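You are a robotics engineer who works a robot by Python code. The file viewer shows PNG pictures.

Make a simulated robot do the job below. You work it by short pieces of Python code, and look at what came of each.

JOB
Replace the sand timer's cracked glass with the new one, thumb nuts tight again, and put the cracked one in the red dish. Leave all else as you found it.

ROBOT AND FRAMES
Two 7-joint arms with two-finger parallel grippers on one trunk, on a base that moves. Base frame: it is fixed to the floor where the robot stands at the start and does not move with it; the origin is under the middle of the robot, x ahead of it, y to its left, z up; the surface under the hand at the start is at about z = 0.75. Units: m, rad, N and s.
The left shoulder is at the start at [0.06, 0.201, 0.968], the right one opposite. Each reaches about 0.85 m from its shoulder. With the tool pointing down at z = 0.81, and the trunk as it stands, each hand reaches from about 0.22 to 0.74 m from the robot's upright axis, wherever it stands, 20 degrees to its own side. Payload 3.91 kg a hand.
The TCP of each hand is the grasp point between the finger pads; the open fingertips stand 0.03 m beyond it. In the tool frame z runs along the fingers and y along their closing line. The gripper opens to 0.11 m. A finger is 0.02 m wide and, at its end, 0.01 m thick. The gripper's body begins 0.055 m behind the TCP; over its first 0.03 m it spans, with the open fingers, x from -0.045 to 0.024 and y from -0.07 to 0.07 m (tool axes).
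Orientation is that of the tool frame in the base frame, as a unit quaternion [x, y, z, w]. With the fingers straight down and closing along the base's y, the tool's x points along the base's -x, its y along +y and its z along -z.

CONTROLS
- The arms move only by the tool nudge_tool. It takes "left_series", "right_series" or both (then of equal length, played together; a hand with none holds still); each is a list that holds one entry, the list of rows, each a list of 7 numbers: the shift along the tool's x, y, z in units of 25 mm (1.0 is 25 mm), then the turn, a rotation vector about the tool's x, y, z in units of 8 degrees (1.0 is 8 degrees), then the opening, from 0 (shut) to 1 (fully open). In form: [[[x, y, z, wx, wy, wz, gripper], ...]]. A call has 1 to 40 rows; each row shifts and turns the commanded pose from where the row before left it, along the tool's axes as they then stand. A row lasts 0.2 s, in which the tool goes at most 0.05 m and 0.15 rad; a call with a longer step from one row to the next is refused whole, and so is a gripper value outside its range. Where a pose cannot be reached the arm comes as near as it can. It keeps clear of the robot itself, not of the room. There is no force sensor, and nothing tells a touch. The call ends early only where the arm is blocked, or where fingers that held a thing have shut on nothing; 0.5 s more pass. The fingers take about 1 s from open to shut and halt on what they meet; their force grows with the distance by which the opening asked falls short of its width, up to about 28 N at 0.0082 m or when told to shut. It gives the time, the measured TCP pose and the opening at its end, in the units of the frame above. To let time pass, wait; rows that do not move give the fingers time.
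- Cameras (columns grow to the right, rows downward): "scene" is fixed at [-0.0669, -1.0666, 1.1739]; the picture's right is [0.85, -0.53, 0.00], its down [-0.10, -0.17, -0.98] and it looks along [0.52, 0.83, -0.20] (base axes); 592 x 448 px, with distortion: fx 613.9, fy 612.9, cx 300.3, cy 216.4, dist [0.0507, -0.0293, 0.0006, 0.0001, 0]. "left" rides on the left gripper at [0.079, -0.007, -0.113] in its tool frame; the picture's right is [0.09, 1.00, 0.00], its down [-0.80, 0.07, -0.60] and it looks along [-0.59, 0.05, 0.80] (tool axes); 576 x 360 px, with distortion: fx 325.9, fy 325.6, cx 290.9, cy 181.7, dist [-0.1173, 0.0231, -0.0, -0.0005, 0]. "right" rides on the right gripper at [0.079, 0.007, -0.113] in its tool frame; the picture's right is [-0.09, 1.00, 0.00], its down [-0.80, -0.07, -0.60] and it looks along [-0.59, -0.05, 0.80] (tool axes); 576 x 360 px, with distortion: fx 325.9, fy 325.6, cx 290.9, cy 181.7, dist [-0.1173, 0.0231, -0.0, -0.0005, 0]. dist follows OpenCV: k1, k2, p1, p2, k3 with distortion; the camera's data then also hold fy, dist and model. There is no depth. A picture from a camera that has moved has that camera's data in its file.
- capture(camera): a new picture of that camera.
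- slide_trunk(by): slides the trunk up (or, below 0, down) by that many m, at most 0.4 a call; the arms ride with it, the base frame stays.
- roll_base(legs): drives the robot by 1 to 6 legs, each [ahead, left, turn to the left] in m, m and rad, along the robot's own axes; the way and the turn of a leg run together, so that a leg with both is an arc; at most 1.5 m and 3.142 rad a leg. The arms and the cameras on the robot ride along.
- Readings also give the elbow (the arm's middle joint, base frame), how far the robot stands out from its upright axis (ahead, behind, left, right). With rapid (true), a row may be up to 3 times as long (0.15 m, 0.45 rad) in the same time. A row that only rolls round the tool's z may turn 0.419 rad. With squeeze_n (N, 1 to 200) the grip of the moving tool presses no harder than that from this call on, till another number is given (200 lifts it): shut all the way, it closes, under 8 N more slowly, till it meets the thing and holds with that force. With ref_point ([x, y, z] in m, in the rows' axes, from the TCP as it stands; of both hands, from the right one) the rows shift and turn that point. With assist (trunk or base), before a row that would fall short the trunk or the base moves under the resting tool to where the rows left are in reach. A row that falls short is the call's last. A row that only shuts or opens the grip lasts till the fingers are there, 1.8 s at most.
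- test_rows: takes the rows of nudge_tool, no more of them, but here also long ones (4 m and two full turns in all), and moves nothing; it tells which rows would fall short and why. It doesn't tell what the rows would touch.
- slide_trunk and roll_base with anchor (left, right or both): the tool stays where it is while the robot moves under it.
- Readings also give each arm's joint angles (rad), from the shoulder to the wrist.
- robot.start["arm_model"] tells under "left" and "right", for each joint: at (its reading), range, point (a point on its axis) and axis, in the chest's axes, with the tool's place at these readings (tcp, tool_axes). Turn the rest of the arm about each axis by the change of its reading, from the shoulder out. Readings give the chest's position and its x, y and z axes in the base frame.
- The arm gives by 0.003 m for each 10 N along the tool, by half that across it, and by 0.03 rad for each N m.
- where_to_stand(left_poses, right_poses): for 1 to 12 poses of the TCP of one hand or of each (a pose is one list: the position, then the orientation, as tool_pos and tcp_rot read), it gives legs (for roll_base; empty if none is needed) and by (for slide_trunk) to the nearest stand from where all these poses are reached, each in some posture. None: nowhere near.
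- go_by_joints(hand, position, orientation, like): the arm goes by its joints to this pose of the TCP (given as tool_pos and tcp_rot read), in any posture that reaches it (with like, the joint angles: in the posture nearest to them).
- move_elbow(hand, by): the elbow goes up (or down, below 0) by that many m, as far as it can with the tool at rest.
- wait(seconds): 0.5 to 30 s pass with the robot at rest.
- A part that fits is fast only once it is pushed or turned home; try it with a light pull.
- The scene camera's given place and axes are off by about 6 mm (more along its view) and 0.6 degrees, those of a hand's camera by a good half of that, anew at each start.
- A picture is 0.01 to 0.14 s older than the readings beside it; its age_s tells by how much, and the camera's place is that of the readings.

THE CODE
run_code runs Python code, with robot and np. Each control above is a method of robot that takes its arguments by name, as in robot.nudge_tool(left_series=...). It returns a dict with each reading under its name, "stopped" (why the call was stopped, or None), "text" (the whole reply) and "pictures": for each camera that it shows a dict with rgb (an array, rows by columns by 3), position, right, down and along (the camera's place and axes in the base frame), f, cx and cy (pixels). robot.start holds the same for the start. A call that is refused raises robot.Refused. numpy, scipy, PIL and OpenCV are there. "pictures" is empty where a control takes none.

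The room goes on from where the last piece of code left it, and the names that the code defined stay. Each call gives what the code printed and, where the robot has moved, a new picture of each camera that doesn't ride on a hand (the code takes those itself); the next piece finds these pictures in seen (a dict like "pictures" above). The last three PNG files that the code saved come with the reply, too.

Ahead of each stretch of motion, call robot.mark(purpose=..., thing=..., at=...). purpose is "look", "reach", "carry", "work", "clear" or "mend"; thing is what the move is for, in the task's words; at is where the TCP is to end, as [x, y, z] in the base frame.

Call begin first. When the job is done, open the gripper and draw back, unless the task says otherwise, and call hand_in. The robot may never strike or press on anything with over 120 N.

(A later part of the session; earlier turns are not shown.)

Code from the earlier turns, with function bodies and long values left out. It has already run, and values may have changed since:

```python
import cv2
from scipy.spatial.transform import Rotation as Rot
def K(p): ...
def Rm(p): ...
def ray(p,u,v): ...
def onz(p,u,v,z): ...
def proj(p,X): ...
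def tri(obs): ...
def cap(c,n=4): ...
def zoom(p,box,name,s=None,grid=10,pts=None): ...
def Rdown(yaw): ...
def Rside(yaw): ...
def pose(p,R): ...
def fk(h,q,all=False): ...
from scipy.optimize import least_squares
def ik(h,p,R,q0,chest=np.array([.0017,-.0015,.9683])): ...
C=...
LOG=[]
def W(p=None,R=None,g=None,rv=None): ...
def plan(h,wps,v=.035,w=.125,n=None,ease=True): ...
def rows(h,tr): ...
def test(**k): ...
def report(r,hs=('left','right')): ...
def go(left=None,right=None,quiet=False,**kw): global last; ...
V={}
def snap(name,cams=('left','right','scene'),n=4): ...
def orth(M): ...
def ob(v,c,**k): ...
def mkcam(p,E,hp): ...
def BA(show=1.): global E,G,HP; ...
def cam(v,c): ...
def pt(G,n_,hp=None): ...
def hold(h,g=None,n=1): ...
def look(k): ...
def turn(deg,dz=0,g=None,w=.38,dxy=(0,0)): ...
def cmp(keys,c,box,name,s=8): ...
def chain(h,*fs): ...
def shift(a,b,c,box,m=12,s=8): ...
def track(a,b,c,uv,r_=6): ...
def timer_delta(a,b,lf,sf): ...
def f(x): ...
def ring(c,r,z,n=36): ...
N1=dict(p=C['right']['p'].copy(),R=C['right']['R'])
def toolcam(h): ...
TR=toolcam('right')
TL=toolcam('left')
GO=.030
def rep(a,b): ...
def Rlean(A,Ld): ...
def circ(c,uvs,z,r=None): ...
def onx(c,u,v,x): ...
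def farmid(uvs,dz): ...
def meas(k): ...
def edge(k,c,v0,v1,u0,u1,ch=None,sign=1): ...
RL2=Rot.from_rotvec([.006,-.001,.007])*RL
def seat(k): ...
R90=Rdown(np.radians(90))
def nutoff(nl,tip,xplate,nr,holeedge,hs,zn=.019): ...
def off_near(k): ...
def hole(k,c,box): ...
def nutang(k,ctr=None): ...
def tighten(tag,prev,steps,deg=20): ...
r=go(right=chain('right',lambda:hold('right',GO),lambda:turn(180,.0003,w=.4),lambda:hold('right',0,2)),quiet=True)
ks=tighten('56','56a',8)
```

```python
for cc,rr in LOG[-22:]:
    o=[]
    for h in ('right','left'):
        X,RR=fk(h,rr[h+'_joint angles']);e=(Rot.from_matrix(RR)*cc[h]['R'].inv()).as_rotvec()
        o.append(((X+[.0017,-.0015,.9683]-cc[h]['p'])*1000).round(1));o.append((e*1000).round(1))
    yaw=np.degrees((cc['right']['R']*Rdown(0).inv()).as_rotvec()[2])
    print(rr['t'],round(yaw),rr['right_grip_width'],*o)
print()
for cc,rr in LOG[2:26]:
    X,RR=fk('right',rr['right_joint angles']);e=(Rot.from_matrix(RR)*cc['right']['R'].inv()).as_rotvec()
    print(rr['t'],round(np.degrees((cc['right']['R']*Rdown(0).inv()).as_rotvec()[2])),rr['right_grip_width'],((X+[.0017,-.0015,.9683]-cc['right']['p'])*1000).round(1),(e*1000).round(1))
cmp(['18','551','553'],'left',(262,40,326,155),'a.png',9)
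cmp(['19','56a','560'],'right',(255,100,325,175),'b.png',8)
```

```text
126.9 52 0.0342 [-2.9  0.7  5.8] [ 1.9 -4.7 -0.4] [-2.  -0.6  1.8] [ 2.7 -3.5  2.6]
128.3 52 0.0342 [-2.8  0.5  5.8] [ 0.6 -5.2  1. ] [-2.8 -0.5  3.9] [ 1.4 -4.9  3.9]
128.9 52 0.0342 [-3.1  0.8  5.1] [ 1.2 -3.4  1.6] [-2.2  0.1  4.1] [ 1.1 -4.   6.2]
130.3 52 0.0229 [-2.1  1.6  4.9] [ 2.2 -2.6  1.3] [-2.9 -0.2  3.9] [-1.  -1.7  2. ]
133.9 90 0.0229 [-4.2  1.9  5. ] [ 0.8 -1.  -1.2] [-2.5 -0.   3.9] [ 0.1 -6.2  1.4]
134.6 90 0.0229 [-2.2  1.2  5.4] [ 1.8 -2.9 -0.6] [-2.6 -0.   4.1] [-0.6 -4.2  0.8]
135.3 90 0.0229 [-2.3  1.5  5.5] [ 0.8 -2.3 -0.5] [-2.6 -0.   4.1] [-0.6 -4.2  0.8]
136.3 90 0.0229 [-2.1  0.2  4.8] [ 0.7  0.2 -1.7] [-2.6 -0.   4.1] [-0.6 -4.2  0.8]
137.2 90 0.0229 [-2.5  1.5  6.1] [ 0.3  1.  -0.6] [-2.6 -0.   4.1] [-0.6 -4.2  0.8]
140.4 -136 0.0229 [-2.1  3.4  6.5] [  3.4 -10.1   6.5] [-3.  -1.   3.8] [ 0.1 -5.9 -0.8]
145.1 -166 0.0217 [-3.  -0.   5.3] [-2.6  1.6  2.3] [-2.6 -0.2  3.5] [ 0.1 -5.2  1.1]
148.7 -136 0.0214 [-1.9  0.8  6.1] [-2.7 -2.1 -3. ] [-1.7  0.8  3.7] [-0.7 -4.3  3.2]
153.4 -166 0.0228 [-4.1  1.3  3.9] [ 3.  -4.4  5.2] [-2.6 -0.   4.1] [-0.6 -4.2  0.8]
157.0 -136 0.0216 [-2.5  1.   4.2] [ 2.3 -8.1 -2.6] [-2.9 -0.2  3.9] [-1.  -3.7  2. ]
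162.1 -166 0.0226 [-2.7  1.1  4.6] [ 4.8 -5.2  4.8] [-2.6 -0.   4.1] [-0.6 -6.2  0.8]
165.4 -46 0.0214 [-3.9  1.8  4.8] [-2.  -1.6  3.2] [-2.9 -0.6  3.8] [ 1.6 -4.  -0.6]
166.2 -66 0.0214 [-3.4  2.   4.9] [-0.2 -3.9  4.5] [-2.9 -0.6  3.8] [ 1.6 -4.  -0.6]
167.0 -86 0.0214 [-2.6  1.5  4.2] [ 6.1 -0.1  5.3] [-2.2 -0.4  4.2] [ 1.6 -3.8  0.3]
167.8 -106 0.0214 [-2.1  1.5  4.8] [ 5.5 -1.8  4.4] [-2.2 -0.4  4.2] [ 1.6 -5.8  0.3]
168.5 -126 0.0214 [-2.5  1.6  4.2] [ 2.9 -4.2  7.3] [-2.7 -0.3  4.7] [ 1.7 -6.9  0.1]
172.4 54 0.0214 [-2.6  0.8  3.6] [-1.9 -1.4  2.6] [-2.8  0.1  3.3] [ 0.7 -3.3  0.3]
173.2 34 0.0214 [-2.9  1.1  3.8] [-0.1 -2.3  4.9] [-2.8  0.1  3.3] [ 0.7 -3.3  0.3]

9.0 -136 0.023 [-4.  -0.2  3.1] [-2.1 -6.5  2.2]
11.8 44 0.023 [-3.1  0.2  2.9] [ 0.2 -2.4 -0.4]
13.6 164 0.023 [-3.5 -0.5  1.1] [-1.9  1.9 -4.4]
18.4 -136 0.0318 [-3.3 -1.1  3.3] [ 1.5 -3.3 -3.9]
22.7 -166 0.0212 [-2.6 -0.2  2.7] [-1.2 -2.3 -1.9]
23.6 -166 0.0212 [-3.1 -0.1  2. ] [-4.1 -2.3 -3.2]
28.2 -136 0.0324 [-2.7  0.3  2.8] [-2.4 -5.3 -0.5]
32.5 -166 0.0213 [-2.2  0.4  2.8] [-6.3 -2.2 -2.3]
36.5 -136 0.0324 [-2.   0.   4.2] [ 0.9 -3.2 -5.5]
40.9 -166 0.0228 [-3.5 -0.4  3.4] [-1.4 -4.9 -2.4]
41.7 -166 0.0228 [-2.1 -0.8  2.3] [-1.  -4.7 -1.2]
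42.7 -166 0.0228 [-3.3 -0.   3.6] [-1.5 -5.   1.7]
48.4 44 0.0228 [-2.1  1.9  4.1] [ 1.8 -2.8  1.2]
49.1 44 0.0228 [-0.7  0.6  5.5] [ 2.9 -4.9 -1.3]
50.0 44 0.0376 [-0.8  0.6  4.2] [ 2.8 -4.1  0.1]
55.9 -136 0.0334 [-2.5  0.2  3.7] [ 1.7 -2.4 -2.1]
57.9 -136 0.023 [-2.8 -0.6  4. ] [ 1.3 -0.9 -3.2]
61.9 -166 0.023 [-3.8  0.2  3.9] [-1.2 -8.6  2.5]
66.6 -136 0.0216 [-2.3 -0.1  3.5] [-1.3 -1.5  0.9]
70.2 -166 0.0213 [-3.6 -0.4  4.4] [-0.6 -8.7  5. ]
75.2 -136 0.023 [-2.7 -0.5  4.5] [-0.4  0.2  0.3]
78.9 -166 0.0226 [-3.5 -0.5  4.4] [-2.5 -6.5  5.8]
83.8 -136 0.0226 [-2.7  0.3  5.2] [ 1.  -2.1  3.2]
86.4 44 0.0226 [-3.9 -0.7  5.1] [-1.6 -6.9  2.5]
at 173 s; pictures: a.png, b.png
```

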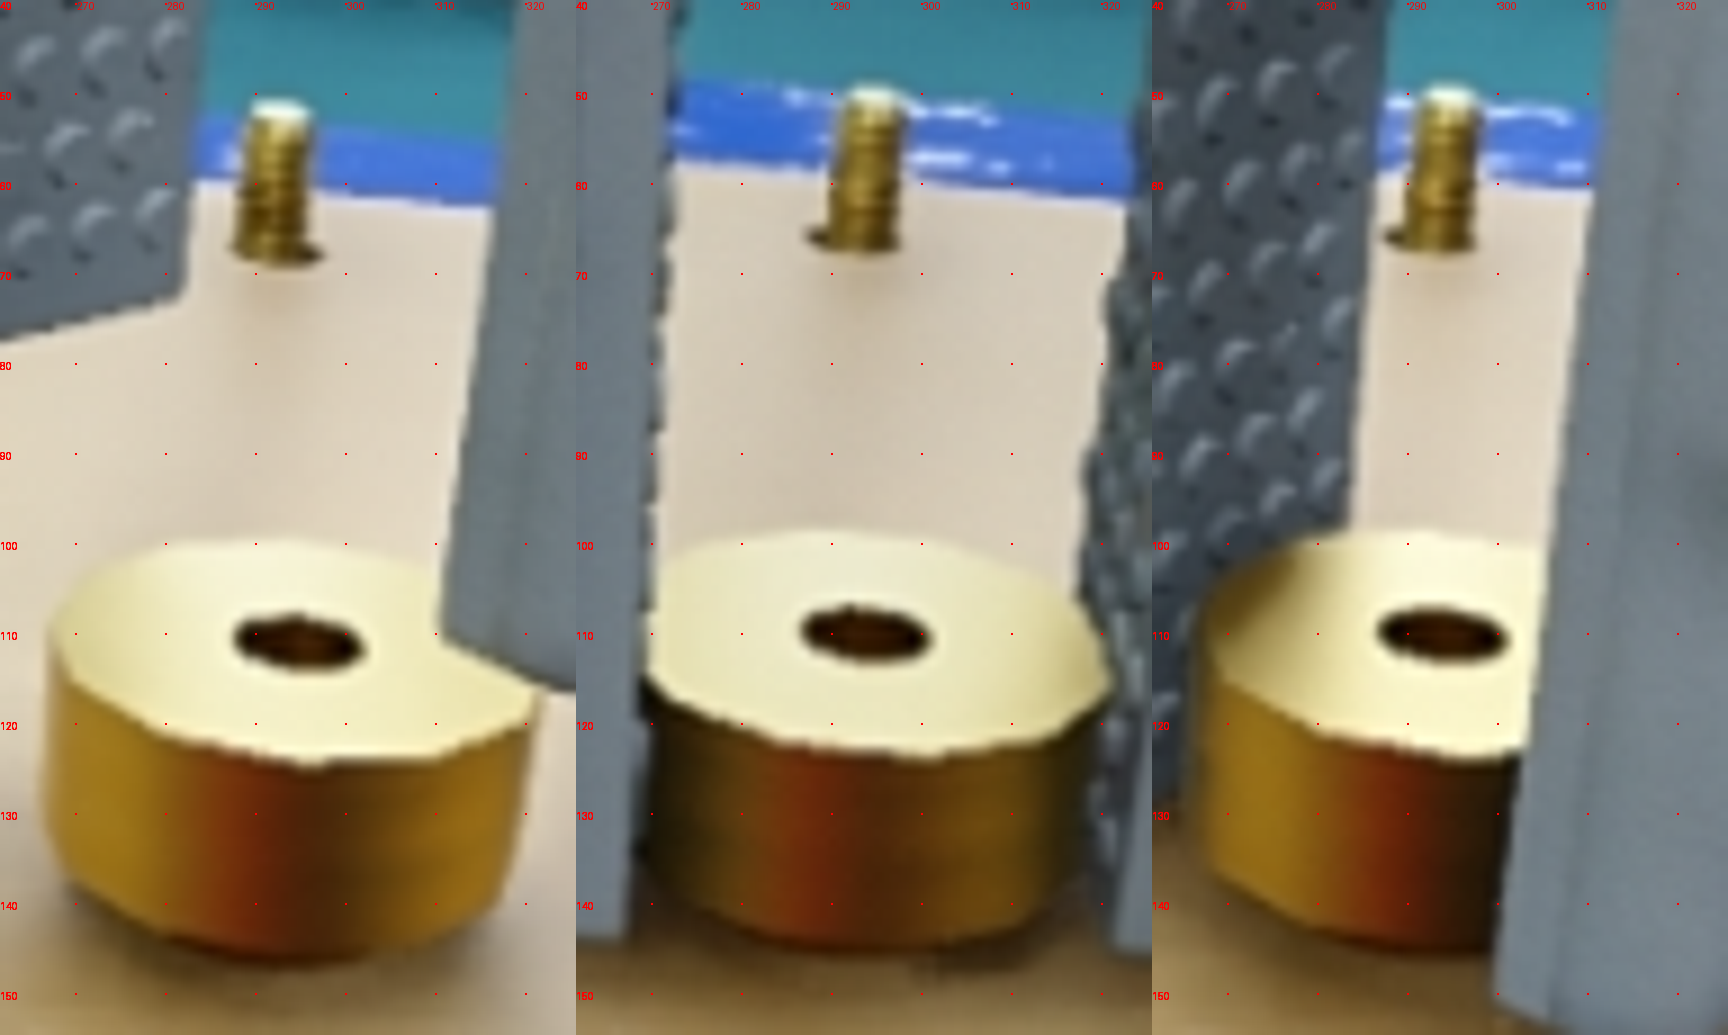

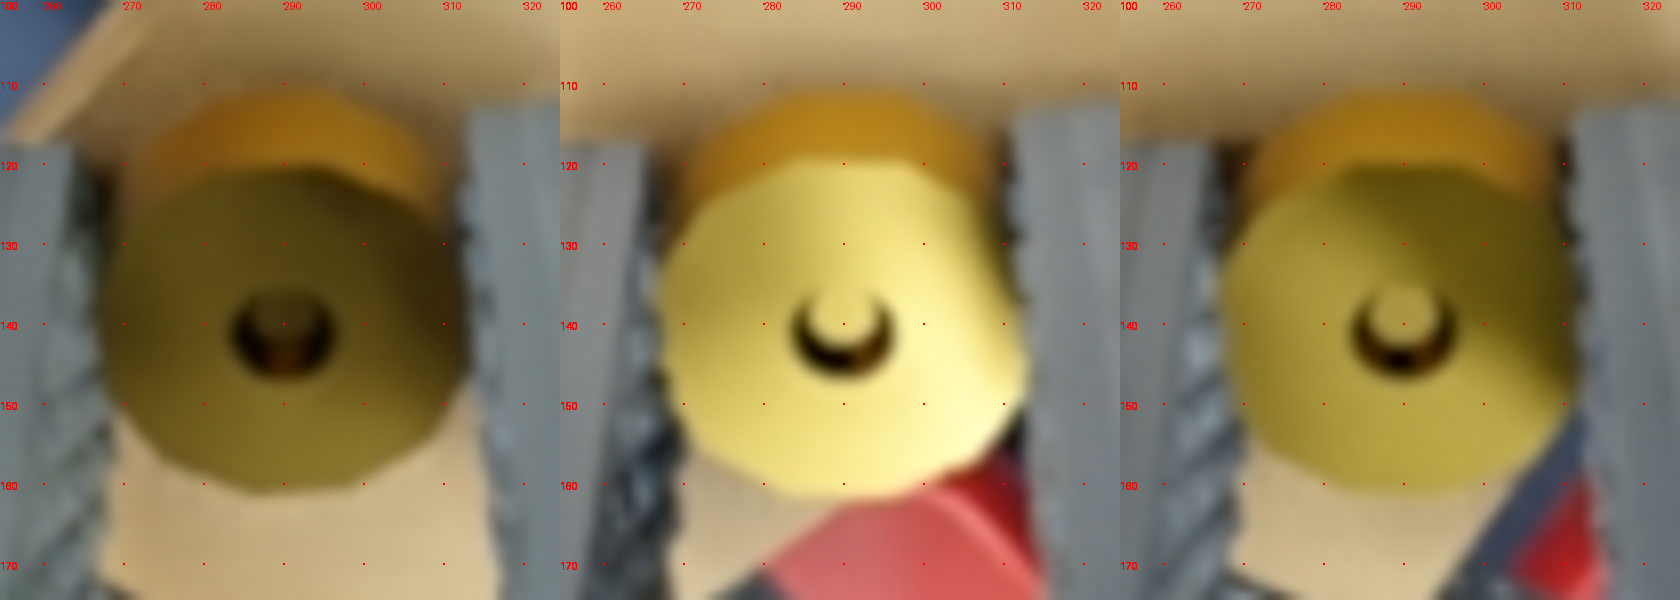

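```python
def prof(k):
    g=V[k,'right']['rgb'][128:156,288:292,1].astype(float).mean(1);return g
for k in ['3','19','531b','54b','550','551','552','553','56a','560']:
    g=prof(k);i=int(np.argmin(g));lo=g[i]
    hi1=g[i-6:i-3].mean();hi2=g[i+4:i+6].mean()
    def cross(a,b,step,lev):
        for j in range(a,b,step):
            if (g[j]-lev)*(g[j+step]-lev)<=0: return j+step*(lev-g[j])/(g[j+step]-g[j])
    e1=cross(i,i-7,-1,(lo+hi1)/2);e2=cross(i,i+6,1,(lo+hi2)/2)
    print(k,round(e1+128,2),round(e2+128,2),'gap',round(e2-e1,2),g[i-8:i+7].round())
for k in ['47','51','52','530b','531b','54b','550','551','552','553','56a','560']:
    print(k,shift('45',k,'left',(230,192,246,215)),shift('45',k,'left',(308,196,325,218)),shift('45',k,'left',(420,60,520,160)),shift('45',k,'left',(20,20,100,120)))
```

```text
3 142.6 147.52 gap 4.91 [ 58.  55.  54.  53.  50.  43.  28.  17.  15.  17.  38.  76.  98. 102.
 103.]
19 141.55 146.52 gap 4.97 [ 67.  58.  52.  50.  49.  48.  44.  31.  23.  23.  24.  36.  67.  95.
 106.]
531b 144.29 149.31 gap 5.02 [ 68.  52.  42.  42.  42.  40.  34.  22.  18.  21.  24.  44.  81. 104.
 108.]
54b 146.12 150.25 gap 4.13 [202. 200. 199. 200. 198. 178. 116.  49.  18.  27.  93. 170. 205. 208.
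 207.]
550 146.09 150.14 gap 4.05 [254. 255. 255. 255. 255. 239. 162.  82.  54.  64. 140. 238. 255. 254.
 254.]
551 146.07 150.17 gap 4.1 [214. 220. 220. 220. 218. 194. 128.  56.  26.  38. 117. 206. 238. 239.
 238.]
552 145.9 150.13 gap 4.24 [184. 183. 183. 184. 180. 156. 100.  46.  29.  42. 106. 179. 202. 202.
 202.]
553 145.64 150.19 gap 4.55 [106. 105. 104. 103.  99.  84.  55.  34.  29.  35.  77. 128. 144. 144.
 144.]
56a 142.56 146.53 gap 3.96 [207. 208. 209. 210. 210. 200. 158.  80.  19.  20.  77. 157. 213. 226.
 226.]
560 142.6 146.63 gap 4.03 [148. 149. 148. 148. 143. 114.  57.  14.  13.  52. 109. 152. 162. 162.
 162.]
47 (0.0, 0.375, 1.0) (0.125, 0.25, 1.0) (-1.125, 0.25, 0.99) (-0.75, 1.0, 1.0)
51 (0.25, 0.125, 1.0) (0.375, 0.0, 1.0) (-1.125, 0.375, 0.99) (-0.375, 1.0, 1.0)
52 (0.625, 0.375, 1.0) (0.75, 0.625, 1.0) (-1.125, 0.0, 0.99) (-0.75, 0.875, 1.0)
530b (1.25, -0.125, 1.0) (1.25, 0.125, 1.0) (-0.625, 0.5, 0.99) (0.5, 0.875, 1.0)
531b (1.625, 0.5, 1.0) (1.625, 1.0, 1.0) (-0.875, 0.5, 0.99) (-0.125, 0.875, 1.0)
54b (1.5, 0.0, 1.0) (1.625, 0.5, 1.0) (-1.125, -0.25, 0.99) (-0.5, -0.125, 1.0)
550 (1.5, 0.0, 1.0) (1.625, 0.5, 1.0) (-1.125, -0.25, 0.99) (-0.625, 0.0, 1.0)
551 (1.75, -0.125, 1.0) (1.75, 0.375, 1.0) (-1.125, -0.5, 0.99) (-0.625, 0.0, 1.0)
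552 (1.625, -0.125, 1.0) (1.625, 0.375, 1.0) (-1.25, -0.375, 0.99) (-0.75, 0.0, 1.0)
553 (1.5, 0.0, 1.0) (1.625, 0.5, 1.0) (-1.125, -0.625, 0.99) (-0.75, 0.5, 1.0)
56a (1.625, 0.125, 1.0) (1.75, 0.5, 1.0) (-1.0, -0.25, 0.99) (-0.5, 0.375, 1.0)
560 (1.5, 0.0, 1.0) (1.625, 0.5, 1.0) (-1.375, -0.125, 0.99) (-0.75, 0.375, 1.0)
at 173 s; pictures: none, as the robot has not moved
```

```python
r=go(right=plan('right',[W(C['right']['p']+[0,0,.0035])],n=2))
snap('57')
print('nut',shift('560','57','left',(264,97,290,146)),'plate',shift('560','57','left',(214,146,228,160)),'bg',shift('560','57','left',(20,20,100,120)),'base',shift('560','57','left',(230,192,246,215)),shift('560','57','scene',(250,292,272,318)),'in hand',shift('560','57','right',(275,128,305,158)))
cmp(['560','57'],'left',(255,75,345,165),'a.png',6)
```

```text
t 173.9 chest [0.0021, 0.0002, 0.9672]
left cmd [ 0.519  -0.0342  0.9095] err mm [-0.8  1.7  2.3] rot [-0.    -0.001  0.003] w 0.0597 q [0.07 0.96 0.13 1.56 1.26 1.19 0.69]
right cmd [ 0.5195 -0.049   0.9544] err mm [-0.2  1.9 -2. ] rot [0.001 0.004 0.001] w 0.0214 q [-0.25  0.73  0.32  1.3  -0.52  1.36  0.08]
nut (0.0, 0.0, 1.0) plate (0.0, 0.0, 1.0) bg (0.0, -0.125, 1.0) base (0.0, 0.0, 1.0) (0.0, 0.0, 1.0) in hand (0.0, 0.0, 1.0)
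at 174 s; pictures: scene, a.png
```

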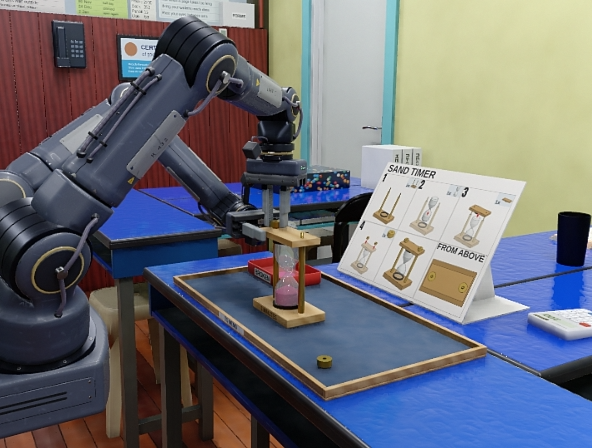

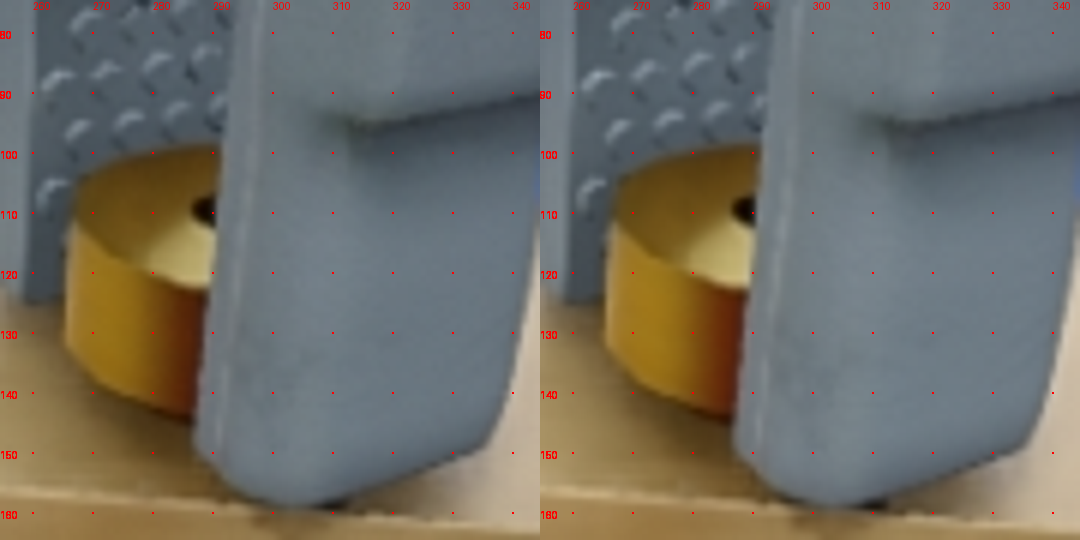

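```python
robot.mark(purpose='clear',thing='left thumb nut',at=list(map(float,C['right']['p']+[0,0,.03])))
r=go(right=chain('right',lambda:plan('right',[W(C['right']['p']+[0,0,-.002])],n=1),lambda:hold('right',.034)))
snap('58')
print(nutang('57'),nutang('58'))
cmp(['57','58'],'left',(255,75,345,165),'a.png',6)
cmp(['553','56a','57','58'],'right',(255,100,325,175),'b.png',6)
```

```text
t 175.4 chest [0.0016, 0.0003, 0.9674]
left cmd [ 0.519  -0.0342  0.9095] err mm [-0.8  1.7  2.3] rot [ 0.002 -0.001  0.001] w 0.0597 q [0.07 0.96 0.13 1.56 1.26 1.19 0.69]
right cmd [ 0.5195 -0.049   0.9524] err mm [-0.2  2.5  1. ] rot [-0.001  0.004  0.001] w 0.0344 q [-0.25  0.73  0.32  1.3  -0.52  1.36  0.08]
(8.0, 0.13) (7.1, 0.27)
at 175 s; pictures: scene, a.png, b.png
```

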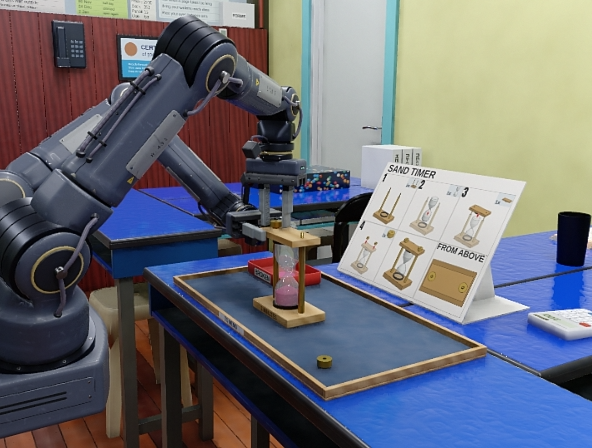

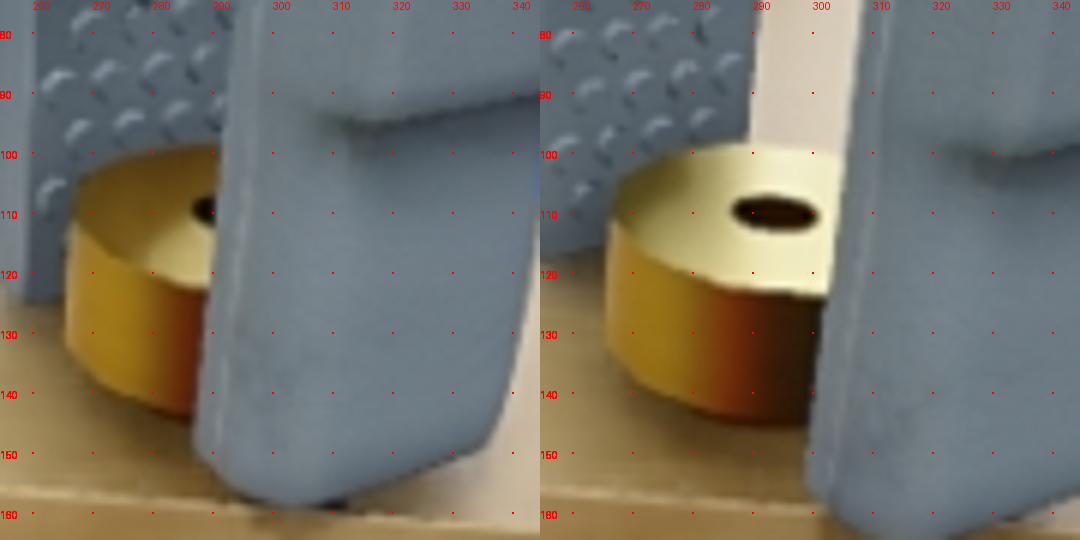

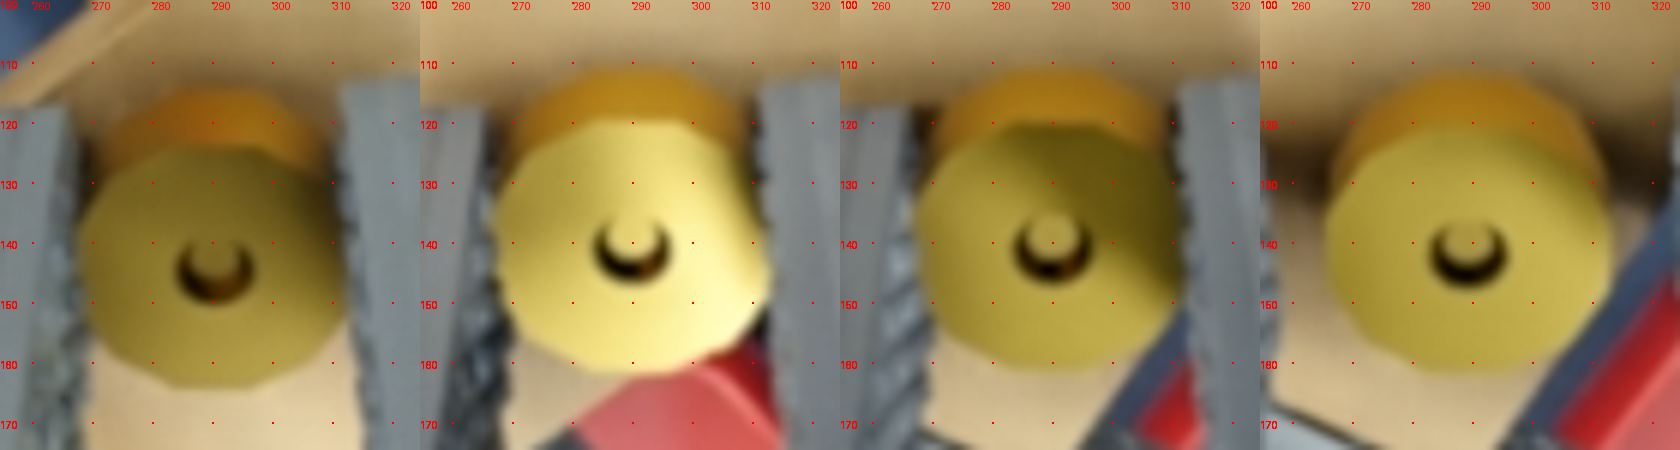

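```python
from scipy.ndimage import gaussian_filter
def fitstud(k,c0,zn):
    """render hole and stud tip, fit the tip's depth below the nut's top"""
    u0,v0=int(c0[0])-10,int(c0[1])-9;im=V[k,'right']['rgb'][v0:v0+19,u0:u0+21,:2].astype(float).mean(2)
    ss=4;uu,vv=np.meshgrid((np.arange(21*ss)+.5)/ss-.5+u0,(np.arange(19*ss)+.5)/ss-.5+v0)
    x=cv2.undistortPoints(np.c_[uu.ravel(),vv.ravel()][:,None],K(TR),np.array(TR['dist']))[:,0];d=np.c_[x,np.ones(len(x))]@Rm(TR).T;o=TR['position']
    at=lambda z:(o+d*((z-o[2])/d[:,2:]))[:,:2]*1000
    cc=onz(TR,*c0,zn)[:2]*1000;sg=lambda t:np.clip(t/.15+.5,0,1)
    def f(p):
        r1=np.linalg.norm(at(zn)-p[:2],axis=1);r2=np.linalg.norm(at(zn+p[2]/1000)-p[:2]-[0,p[9]],axis=1)
        h=sg(p[3]-r1);s=sg(p[4]-r2);m=((1-h)*p[5]+h*(s*p[6]+(1-s)*p[7])).reshape(uu.shape)
        m=gaussian_filter(m,abs(p[8])*ss,mode='nearest').reshape(19,ss,21,ss).mean((1,3));return (m-im).ravel()
    s=least_squares(f,[*cc,3,3.2,2.1,im[-1].mean(),im[6,10],10,.7,0],diff_step=None,loss='soft_l1',f_scale=6)
    return s.x[2:].round(2),round(float(s.fun.std()),1)
for k,c0,zn in [('1',(292.6,100.2),.0726),('2',(293,123.5),.0396),('3',(290,141.8),.019),('4',(290,141.8),.019),('18',(288.5,124.7),.0395),('19',(290,141.3),.0195),('54b',(290.3,144.6),.0175),('551',(290.3,144.6),.0175),('552',(290.3,144.6),.0175),('553',(290.3,144.6),.0175),('56a',(290,141),.019),('560',(290,141),.019),('58',(289,142),.019)]:
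    print(k,*fitstud(k,c0,zn))
for k in ['3','4','6','9','11']: print(k,hole(k,'left',(285,40,297,54)),shift('3',k,'left',(246,54,260,68)),shift('3',k,'left',(326,61,338,73)))
for k in ['15','19','20','210a','22','23','45','551','58']: print(k,shift('18',k,'left',(286,47,299,58)),shift('18',k,'left',(230,194,246,215)),shift('18',k,'left',(308,198,325,218)),shift('18',k,'left',(268,186,302,196),m=3))
print(hole('58','left',(283,103,304,118)))
```

```text
1 [  2.17   3.02   2.15 205.31 206.    37.39   0.73   0.03] 7.8
2 [  1.98   3.15   2.09 110.86  89.97  27.2    0.77   0.01] 12.8
3 [ 2.36  3.17  2.07 86.98 61.01 17.18  0.72 -0.04] 9.1
4 [  2.96   3.09   2.09 177.4  164.78  30.52   0.78   0.08] 12.4
18 [  2.06   3.12   2.03 114.57  90.81  21.44   0.8   -0.04] 11.6
19 [ 2.32  3.17  2.08 87.58 57.67 15.25  0.84 -0.08] 11.2
54b [  2.12   3.16   2.18 214.6  210.62  14.67   1.01  -0.2 ] 25.1
551 [  2.03   2.98   2.1  221.88 229.07  25.24   0.77   0.08] 19.3
552 [  2.15   2.97   2.11 187.88 192.94  25.97   0.75   0.04] 12.5
553 [-82.09   3.25  50.62 126.26 154.33  73.43   0.41  24.37] 19.9
56a [  1.86   3.06   2.18 229.85 221.43   7.53   0.98   0.17] 19.8
560 [  1.16   3.34   2.47 161.61 165.32 -27.69   1.33  -0.21] 21.4
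58 [  2.11   3.03   2.1  175.72 160.32  11.42   0.89   0.03] 5.7
3 (np.float64(285.55), np.float64(47.45), 775) (0.0, 0.0, 1.0) (0.0, 0.0, 1.0)
4 (np.float64(293.31), np.float64(49.16), 272) (-0.125, 0.0, 0.99) (-0.5, -0.25, 0.93)
6 (np.float64(293.87), np.float64(48.17), 393) (-0.25, -0.625, 0.98) (2.25, 4.75, 0.78)
9 (np.float64(293.58), np.float64(44.64), 538) (-0.25, -2.375, 0.91) (2.75, 4.625, 0.78)
11 (np.float64(293.63), np.float64(43.41), 568) (-0.125, -2.5, 0.92) (1.5, 0.75, 0.81)
15 (0.375, 0.125, 0.98) (0.25, 0.0, 1.0) (0.25, 0.0, 1.0) (0.125, 0.0, 0.99)
19 (12.0, 10.875, 0.47) (-0.125, 0.0, 1.0) (-0.125, 0.125, 1.0) (0.0, 0.0, 1.0)
20 (-12.0, -0.625, 0.36) (-0.5, 0.125, 1.0) (-0.5, 0.125, 1.0) (-0.25, -0.25, 0.99)
210a (10.375, 10.5, 0.42) (-0.125, 0.125, 1.0) (-0.25, 0.125, 1.0) (-0.25, -0.375, 0.99)
22 (-12.0, -8.125, 0.43) (-0.125, 0.0, 1.0) (-0.25, 0.0, 1.0) (-0.25, -0.375, 0.99)
23 (-0.25, 0.0, 0.97) (-0.125, 0.0, 1.0) (-0.25, -0.125, 1.0) (-0.25, -0.375, 0.99)
45 (-0.375, -1.75, 0.85) (0.75, -2.125, 1.0) (0.375, -2.125, 1.0) (-1.125, -2.25, 0.99)
551 (1.875, -1.75, 0.92) (2.375, -2.25, 1.0) (2.0, -1.875, 1.0) (-0.25, -2.875, 0.98)
58 (2.125, -1.625, 0.72) (2.25, -2.0, 1.0) (2.0, -1.625, 1.0) (-0.25, -2.625, 0.99)
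(np.float64(293.57), np.float64(110.13), 3797)
at 175 s; pictures: none, as the robot has not moved
```

```python
p=C['right']['p'];pn=N1['p']+[.0005,-.002,.0025]
robot.mark(purpose='reach',thing='right thumb nut',at=list(map(float,pn)))
tr=plan('right',[W(p+[0,0,.024]),W([.508,-.085,.995],Rdown(np.radians(37))),W([.475,-.22,.985],Rdown(np.radians(41)),g=.04),W([.448,-.322,.90],N1['R']),W(pn+[0,0,.016])],v=.032)
r=go(right=tr)
snap('59')
hc=hole('59','right',(270,110,310,145));print(hc,onz(TR,hc[0],hc[1],r['right_tool_pos'][2]-.7727))
zoom(V['59','right'],(200,60,385,205),'b.png',s=5)
zoom(V['59','left'],(180,0,400,225),'a.png')
zoom(V['59','left'],(280,40,310,75),'c.png',s=24,grid=5)
```

```text
t 179.7 chest [0.0013, -0.0002, 0.9674]
left cmd [ 0.519  -0.0342  0.9095] err mm [-0.8  1.7  2.3] rot [-0.    -0.001 -0.001] w 0.0597 q [0.07 0.96 0.13 1.56 1.26 1.19 0.69]
right cmd [ 0.4455 -0.332   0.805 ] err mm [-2.4  2.3  4.3] rot [ 0.005 -0.002 -0.004] w 0.0395 q [ 0.4   0.51  0.17  1.8  -0.58  0.83 -0.63]
(np.float64(290.54), np.float64(129.55), 4951) [-0.0022 -0.      0.0366]
b.png scale 5 box (200, 60, 385, 205)
a.png scale 5 box (180, 0, 400, 225)
c.png scale 24 box (280, 40, 310, 75)
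at 180 s; pictures: scene, b.png, a.png, c.png
```

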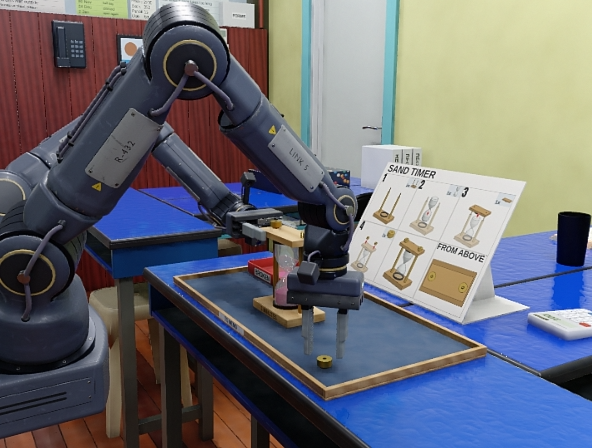

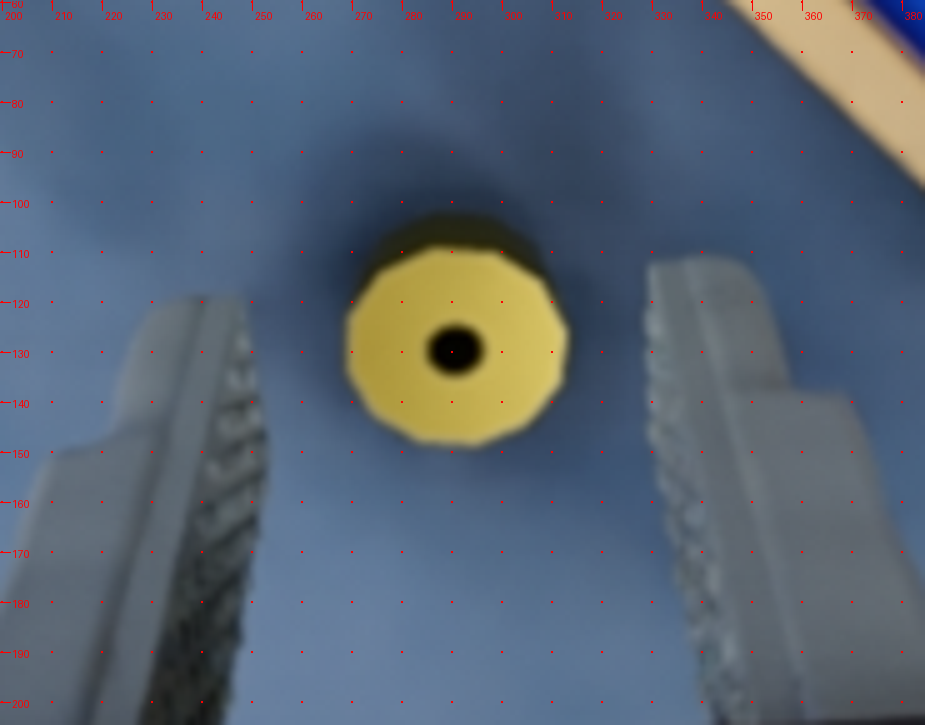

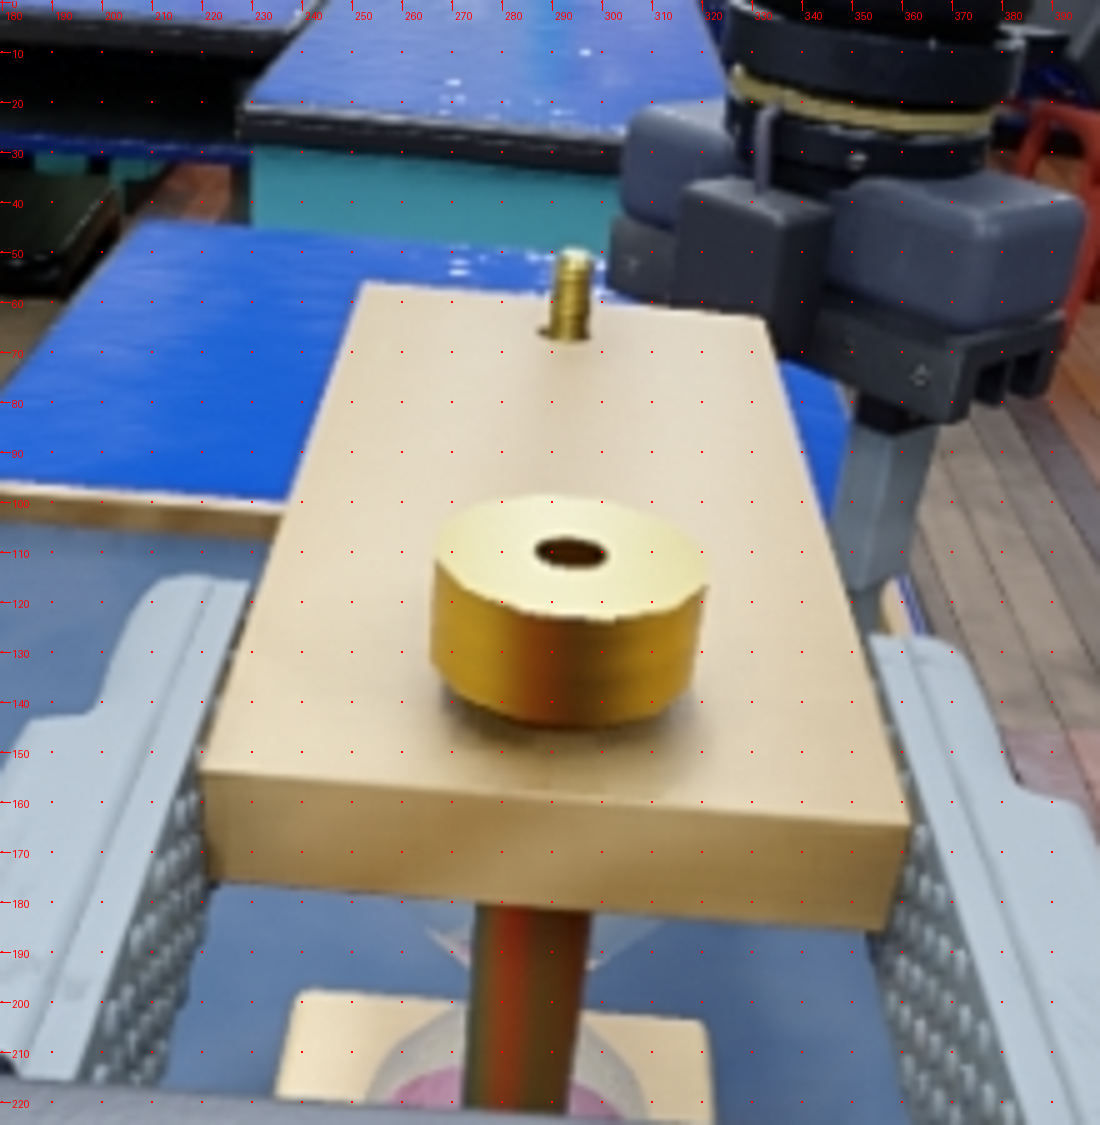

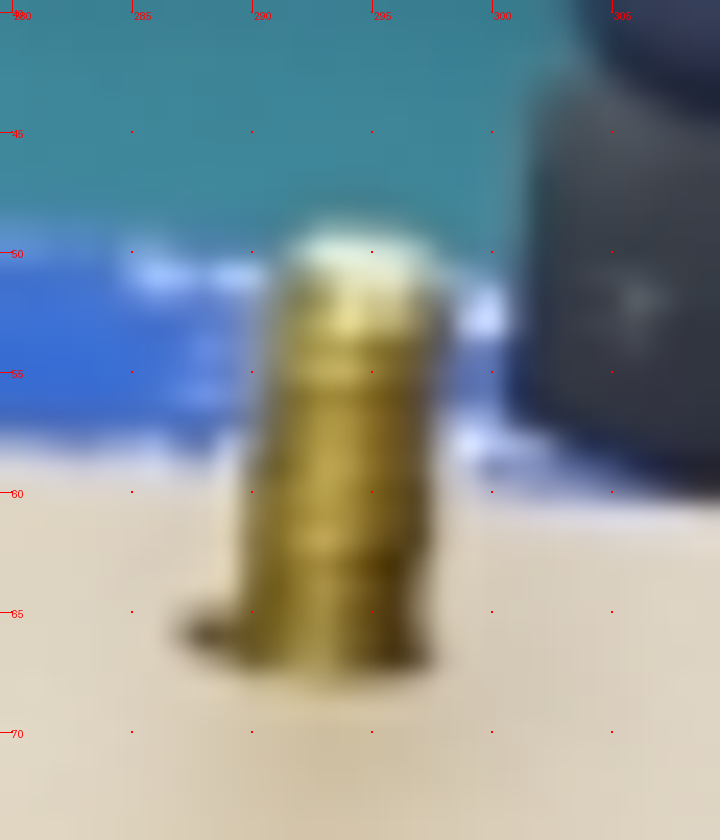

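```python
pn=C['right']['p']+C['right']['R'].apply([-.0015,0,0])+[0,0,-.0168]
r=go(right=chain('right',lambda:plan('right',[W(pn,g=.032)],n=3),lambda:hold('right',0)))
snap('60');hc=hole('60','right',(278,130,302,156));print(hc)
assert .02<r['right_grip_width']<.024 and 138<hc[1]<148
AM2=np.array([.5165,-.1482,.952])
robot.mark(purpose='carry',thing='right thumb nut',at=list(map(float,AM2)))
p=C['right']['p']
tr=plan('right',[W(p+[0,0,.04]),W([.452,-.31,.92],Rdown(np.radians(62))),W([.485,-.23,.985],Rdown(np.radians(80))),W([.513,-.158,.988],R90),W([AM2[0],AM2[1],.966])],v=.03)
r=go(right=tr+[tr[-1]])
snap('61')
zoom(V['61','left'],(245,5,345,80),'a.png')
zoom(V['61','right'],(200,60,385,205),'b.png',s=7)
zoom(V['61','scene'],(255,195,335,265),'c.png',s=12)
```

```text
t 181.4 chest [0.0019, -0.0012, 0.9686]
left cmd [ 0.519  -0.0342  0.9095] err mm [-0.8  1.7  2.3] rot [-0.     0.001  0.001] w 0.0597 q [0.07 0.96 0.13 1.56 1.26 1.19 0.69]
right cmd [ 0.4466 -0.331   0.7882] err mm [-1.1  1.   1. ] rot [ 0.006  0.    -0.004] w 0.0226 q [ 0.4   0.55  0.15  1.8  -0.6   0.79 -0.61]
(np.float64(290.27), np.float64(144.28), 5839)
t 185.2 chest [0.0015, 0.0005, 0.9678]
left cmd [ 0.519  -0.0342  0.9095] err mm [-0.8  1.7  2.3] rot [-0.     0.001  0.001] w 0.0597 q [0.07 0.96 0.13 1.56 1.26 1.19 0.69]
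right cmd [ 0.5165 -0.1482  0.966 ] err mm [-0.4  4.8  1.2] rot [-0.    -0.     0.003] w 0.0226 q [ 0.03  0.6   0.47  1.39 -0.59  1.39 -1.03]
a.png scale 14 box (245, 5, 345, 80)
b.png scale 7 box (200, 60, 385, 205)
c.png scale 12 box (255, 195, 335, 265)
at 185 s; pictures: scene, a.png, b.png, c.png
```

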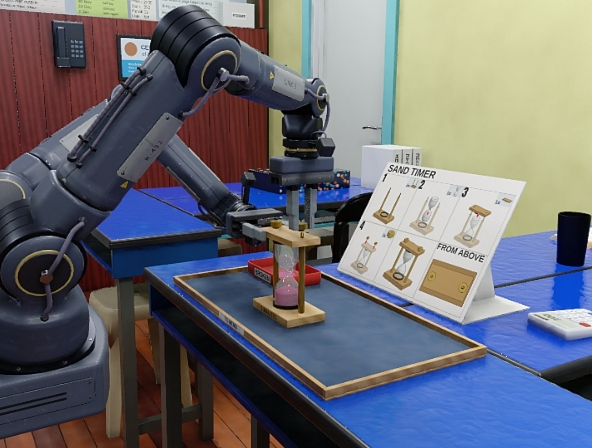

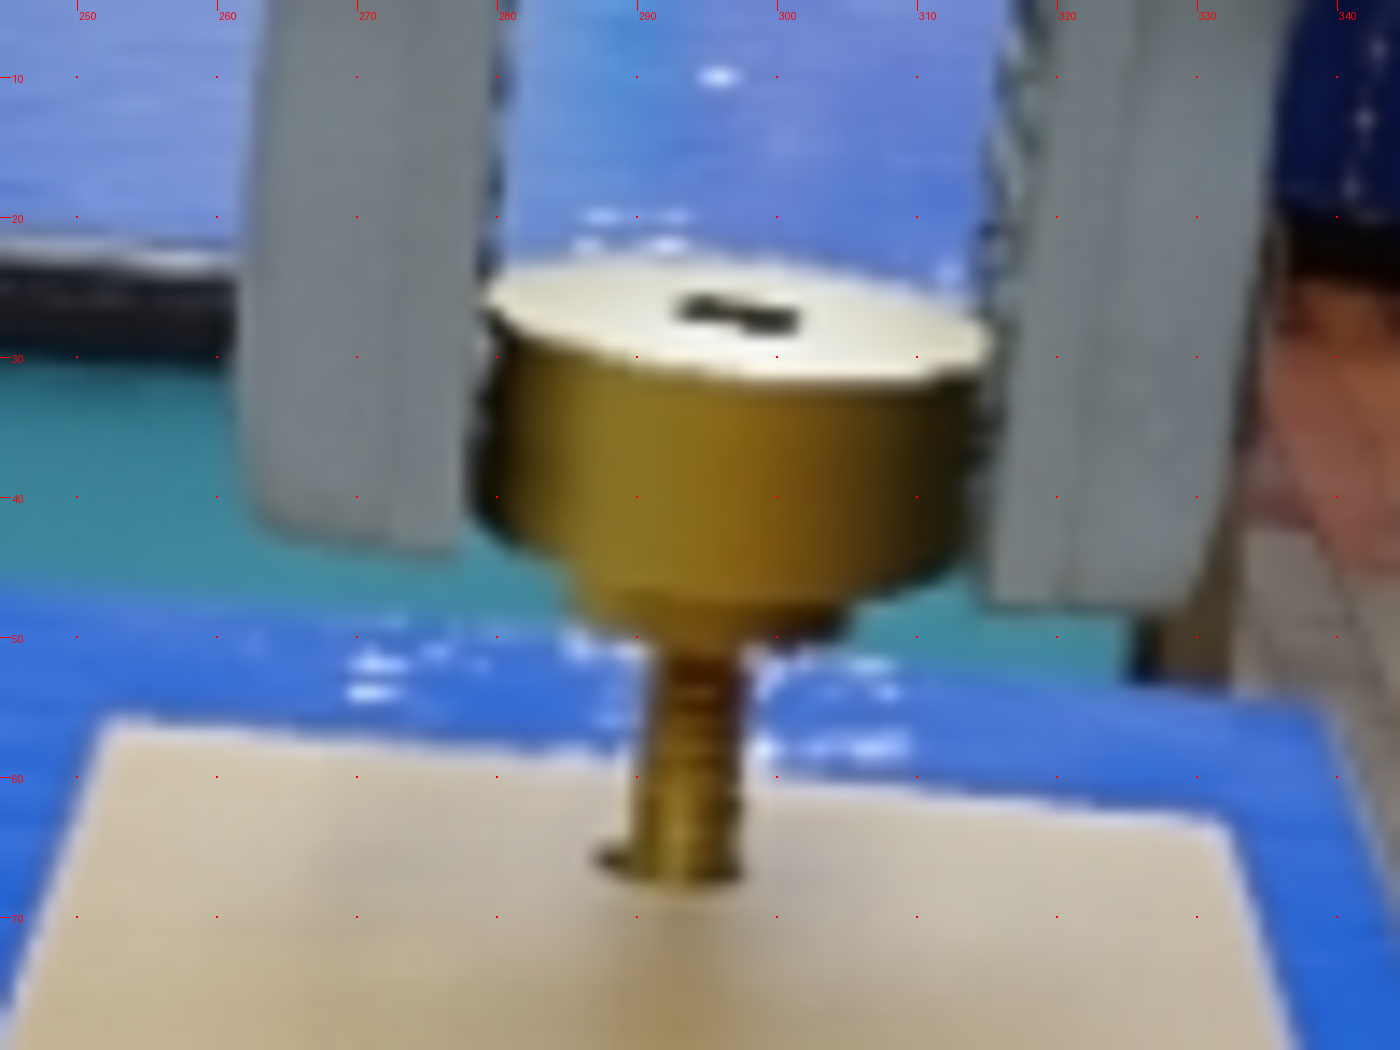

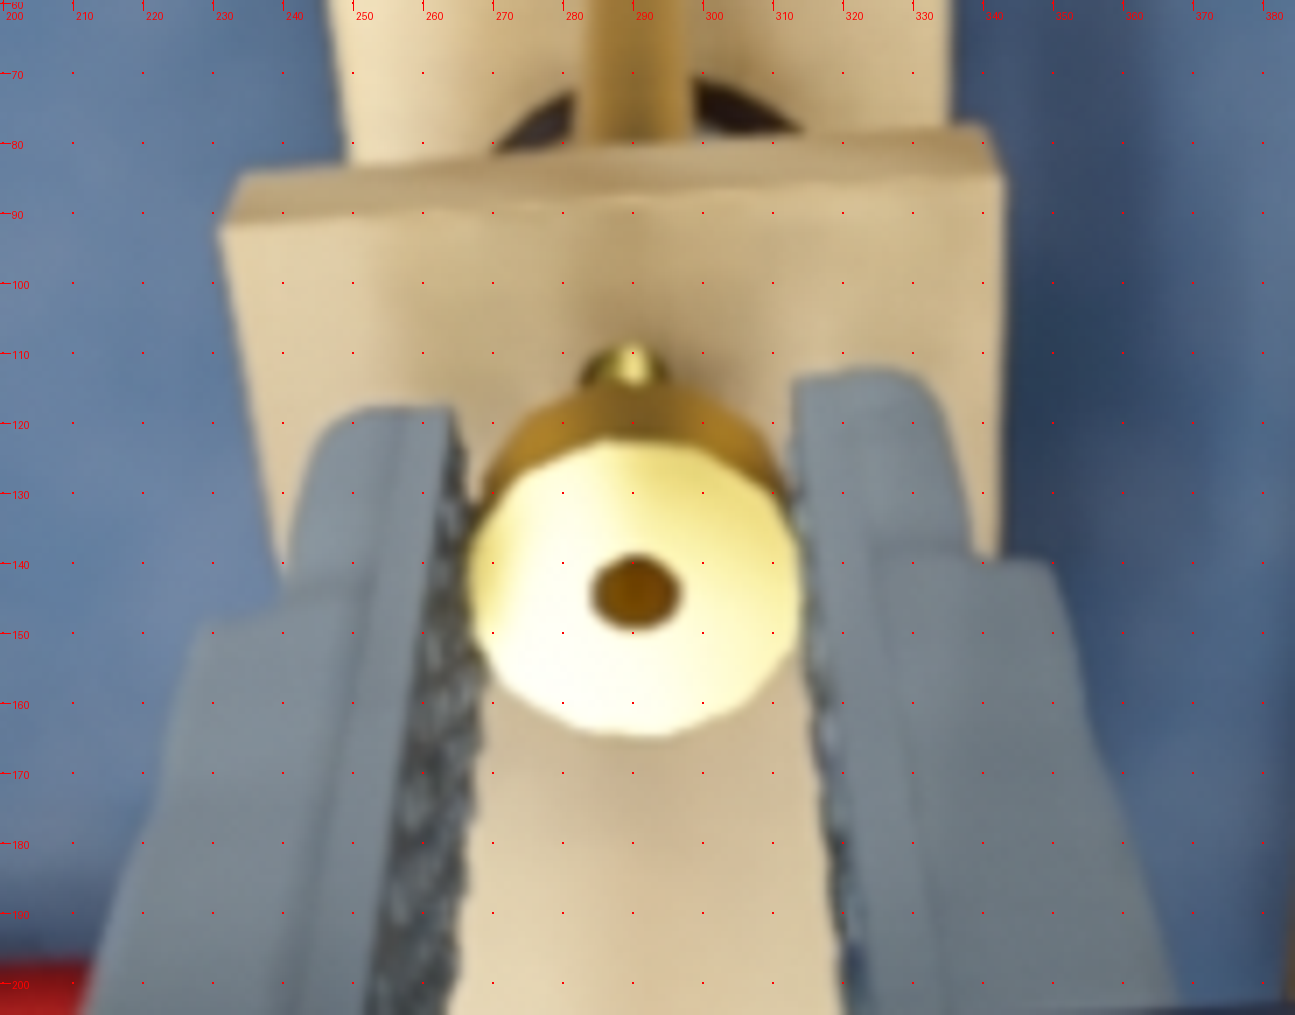

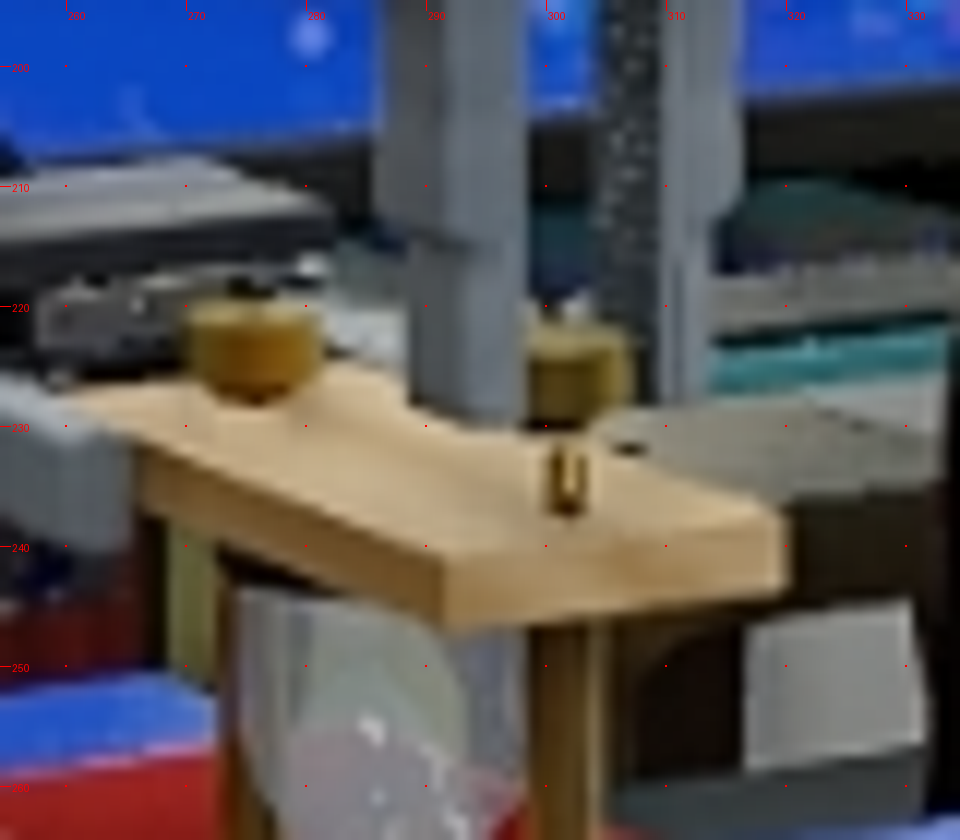

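```python
xp=onz(TL,292.4,66.1,.1125)[0]
def off_far(k,new=True):
    if new: snap(k)
    s=shift('61',k,'left',(284,25,310,40),m=24);s2=shift('61',k,'right',(332,80,350,98),m=20);s3=shift('61',k,'right',(224,87,242,105),m=20)
    S_=onz(TL,294.6,50.1,.113);R=C['right']['R'];best=None
    for h in np.arange(.014,.031,.00005):
        dl=RL2.apply(S_-onx(TL,297.2+s[0],27+s[1],S_[0]-.0114+h))
        c=(onz(TR,343+s2[0],84.3+s2[1],.019+h)+onz(TR,230.8+s3[0],92+s3[1],.019+h))/2
        dr=R.apply(c+CH-onz(TR,290.3,144.3,.019))+[-.0007,-.0002,0]
        if best is None or abs(dl[1]-dr[1])<best[0]: best=(abs(dl[1]-dr[1]),h,dl,dr)
    print(k,s,s2,s3,'h',round(best[1]*1000,1),'left',best[2][:2]*1000,'right',best[3][:2]*1000);return best[1],(best[2][:2]+best[3][:2])/2
CH=onz(TR,288.8,108.5,.047)-[.00365,0,0]-(onz(TR,343,84.3,.047)+onz(TR,230.8,92,.047))/2;print(xp,CH)
h,d=off_far('61',False)
r=go(right=plan('right',[W(C['right']['p']+np.r_[d*.7,-(h-.0268)])],n=2))
h,d=off_far('62')
```

```text
0.011427338078908597 [-0.0154  0.0001  0.    ]
61 (0.0, 0.0, 1.0) (0.0, 0.0, 1.0) (0.0, 0.0, 1.0) h 27.2 left [ 0.071  -2.9415] right [-0.518  -2.9993]
t 185.7 chest [0.0014, 0.0004, 0.9678]
left cmd [ 0.519  -0.0342  0.9095] err mm [-0.8  1.7  2.3] rot [-0.     0.001  0.001] w 0.0597 q [0.07 0.96 0.13 1.56 1.26 1.19 0.69]
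right cmd [ 0.5163 -0.1503  0.9656] err mm [-1.8  2.1  2.3] rot [-0.    -0.     0.003] w 0.0226 q [ 0.04  0.59  0.47  1.39 -0.59  1.39 -1.03]
62 (1.125, -2.375, 0.99) (-1.875, 5.0, 1.0) (-0.25, 5.0, 1.0) h 28.2 left [0.8032 0.1322] right [0.3423 0.0773]
at 186 s; pictures: scene
```

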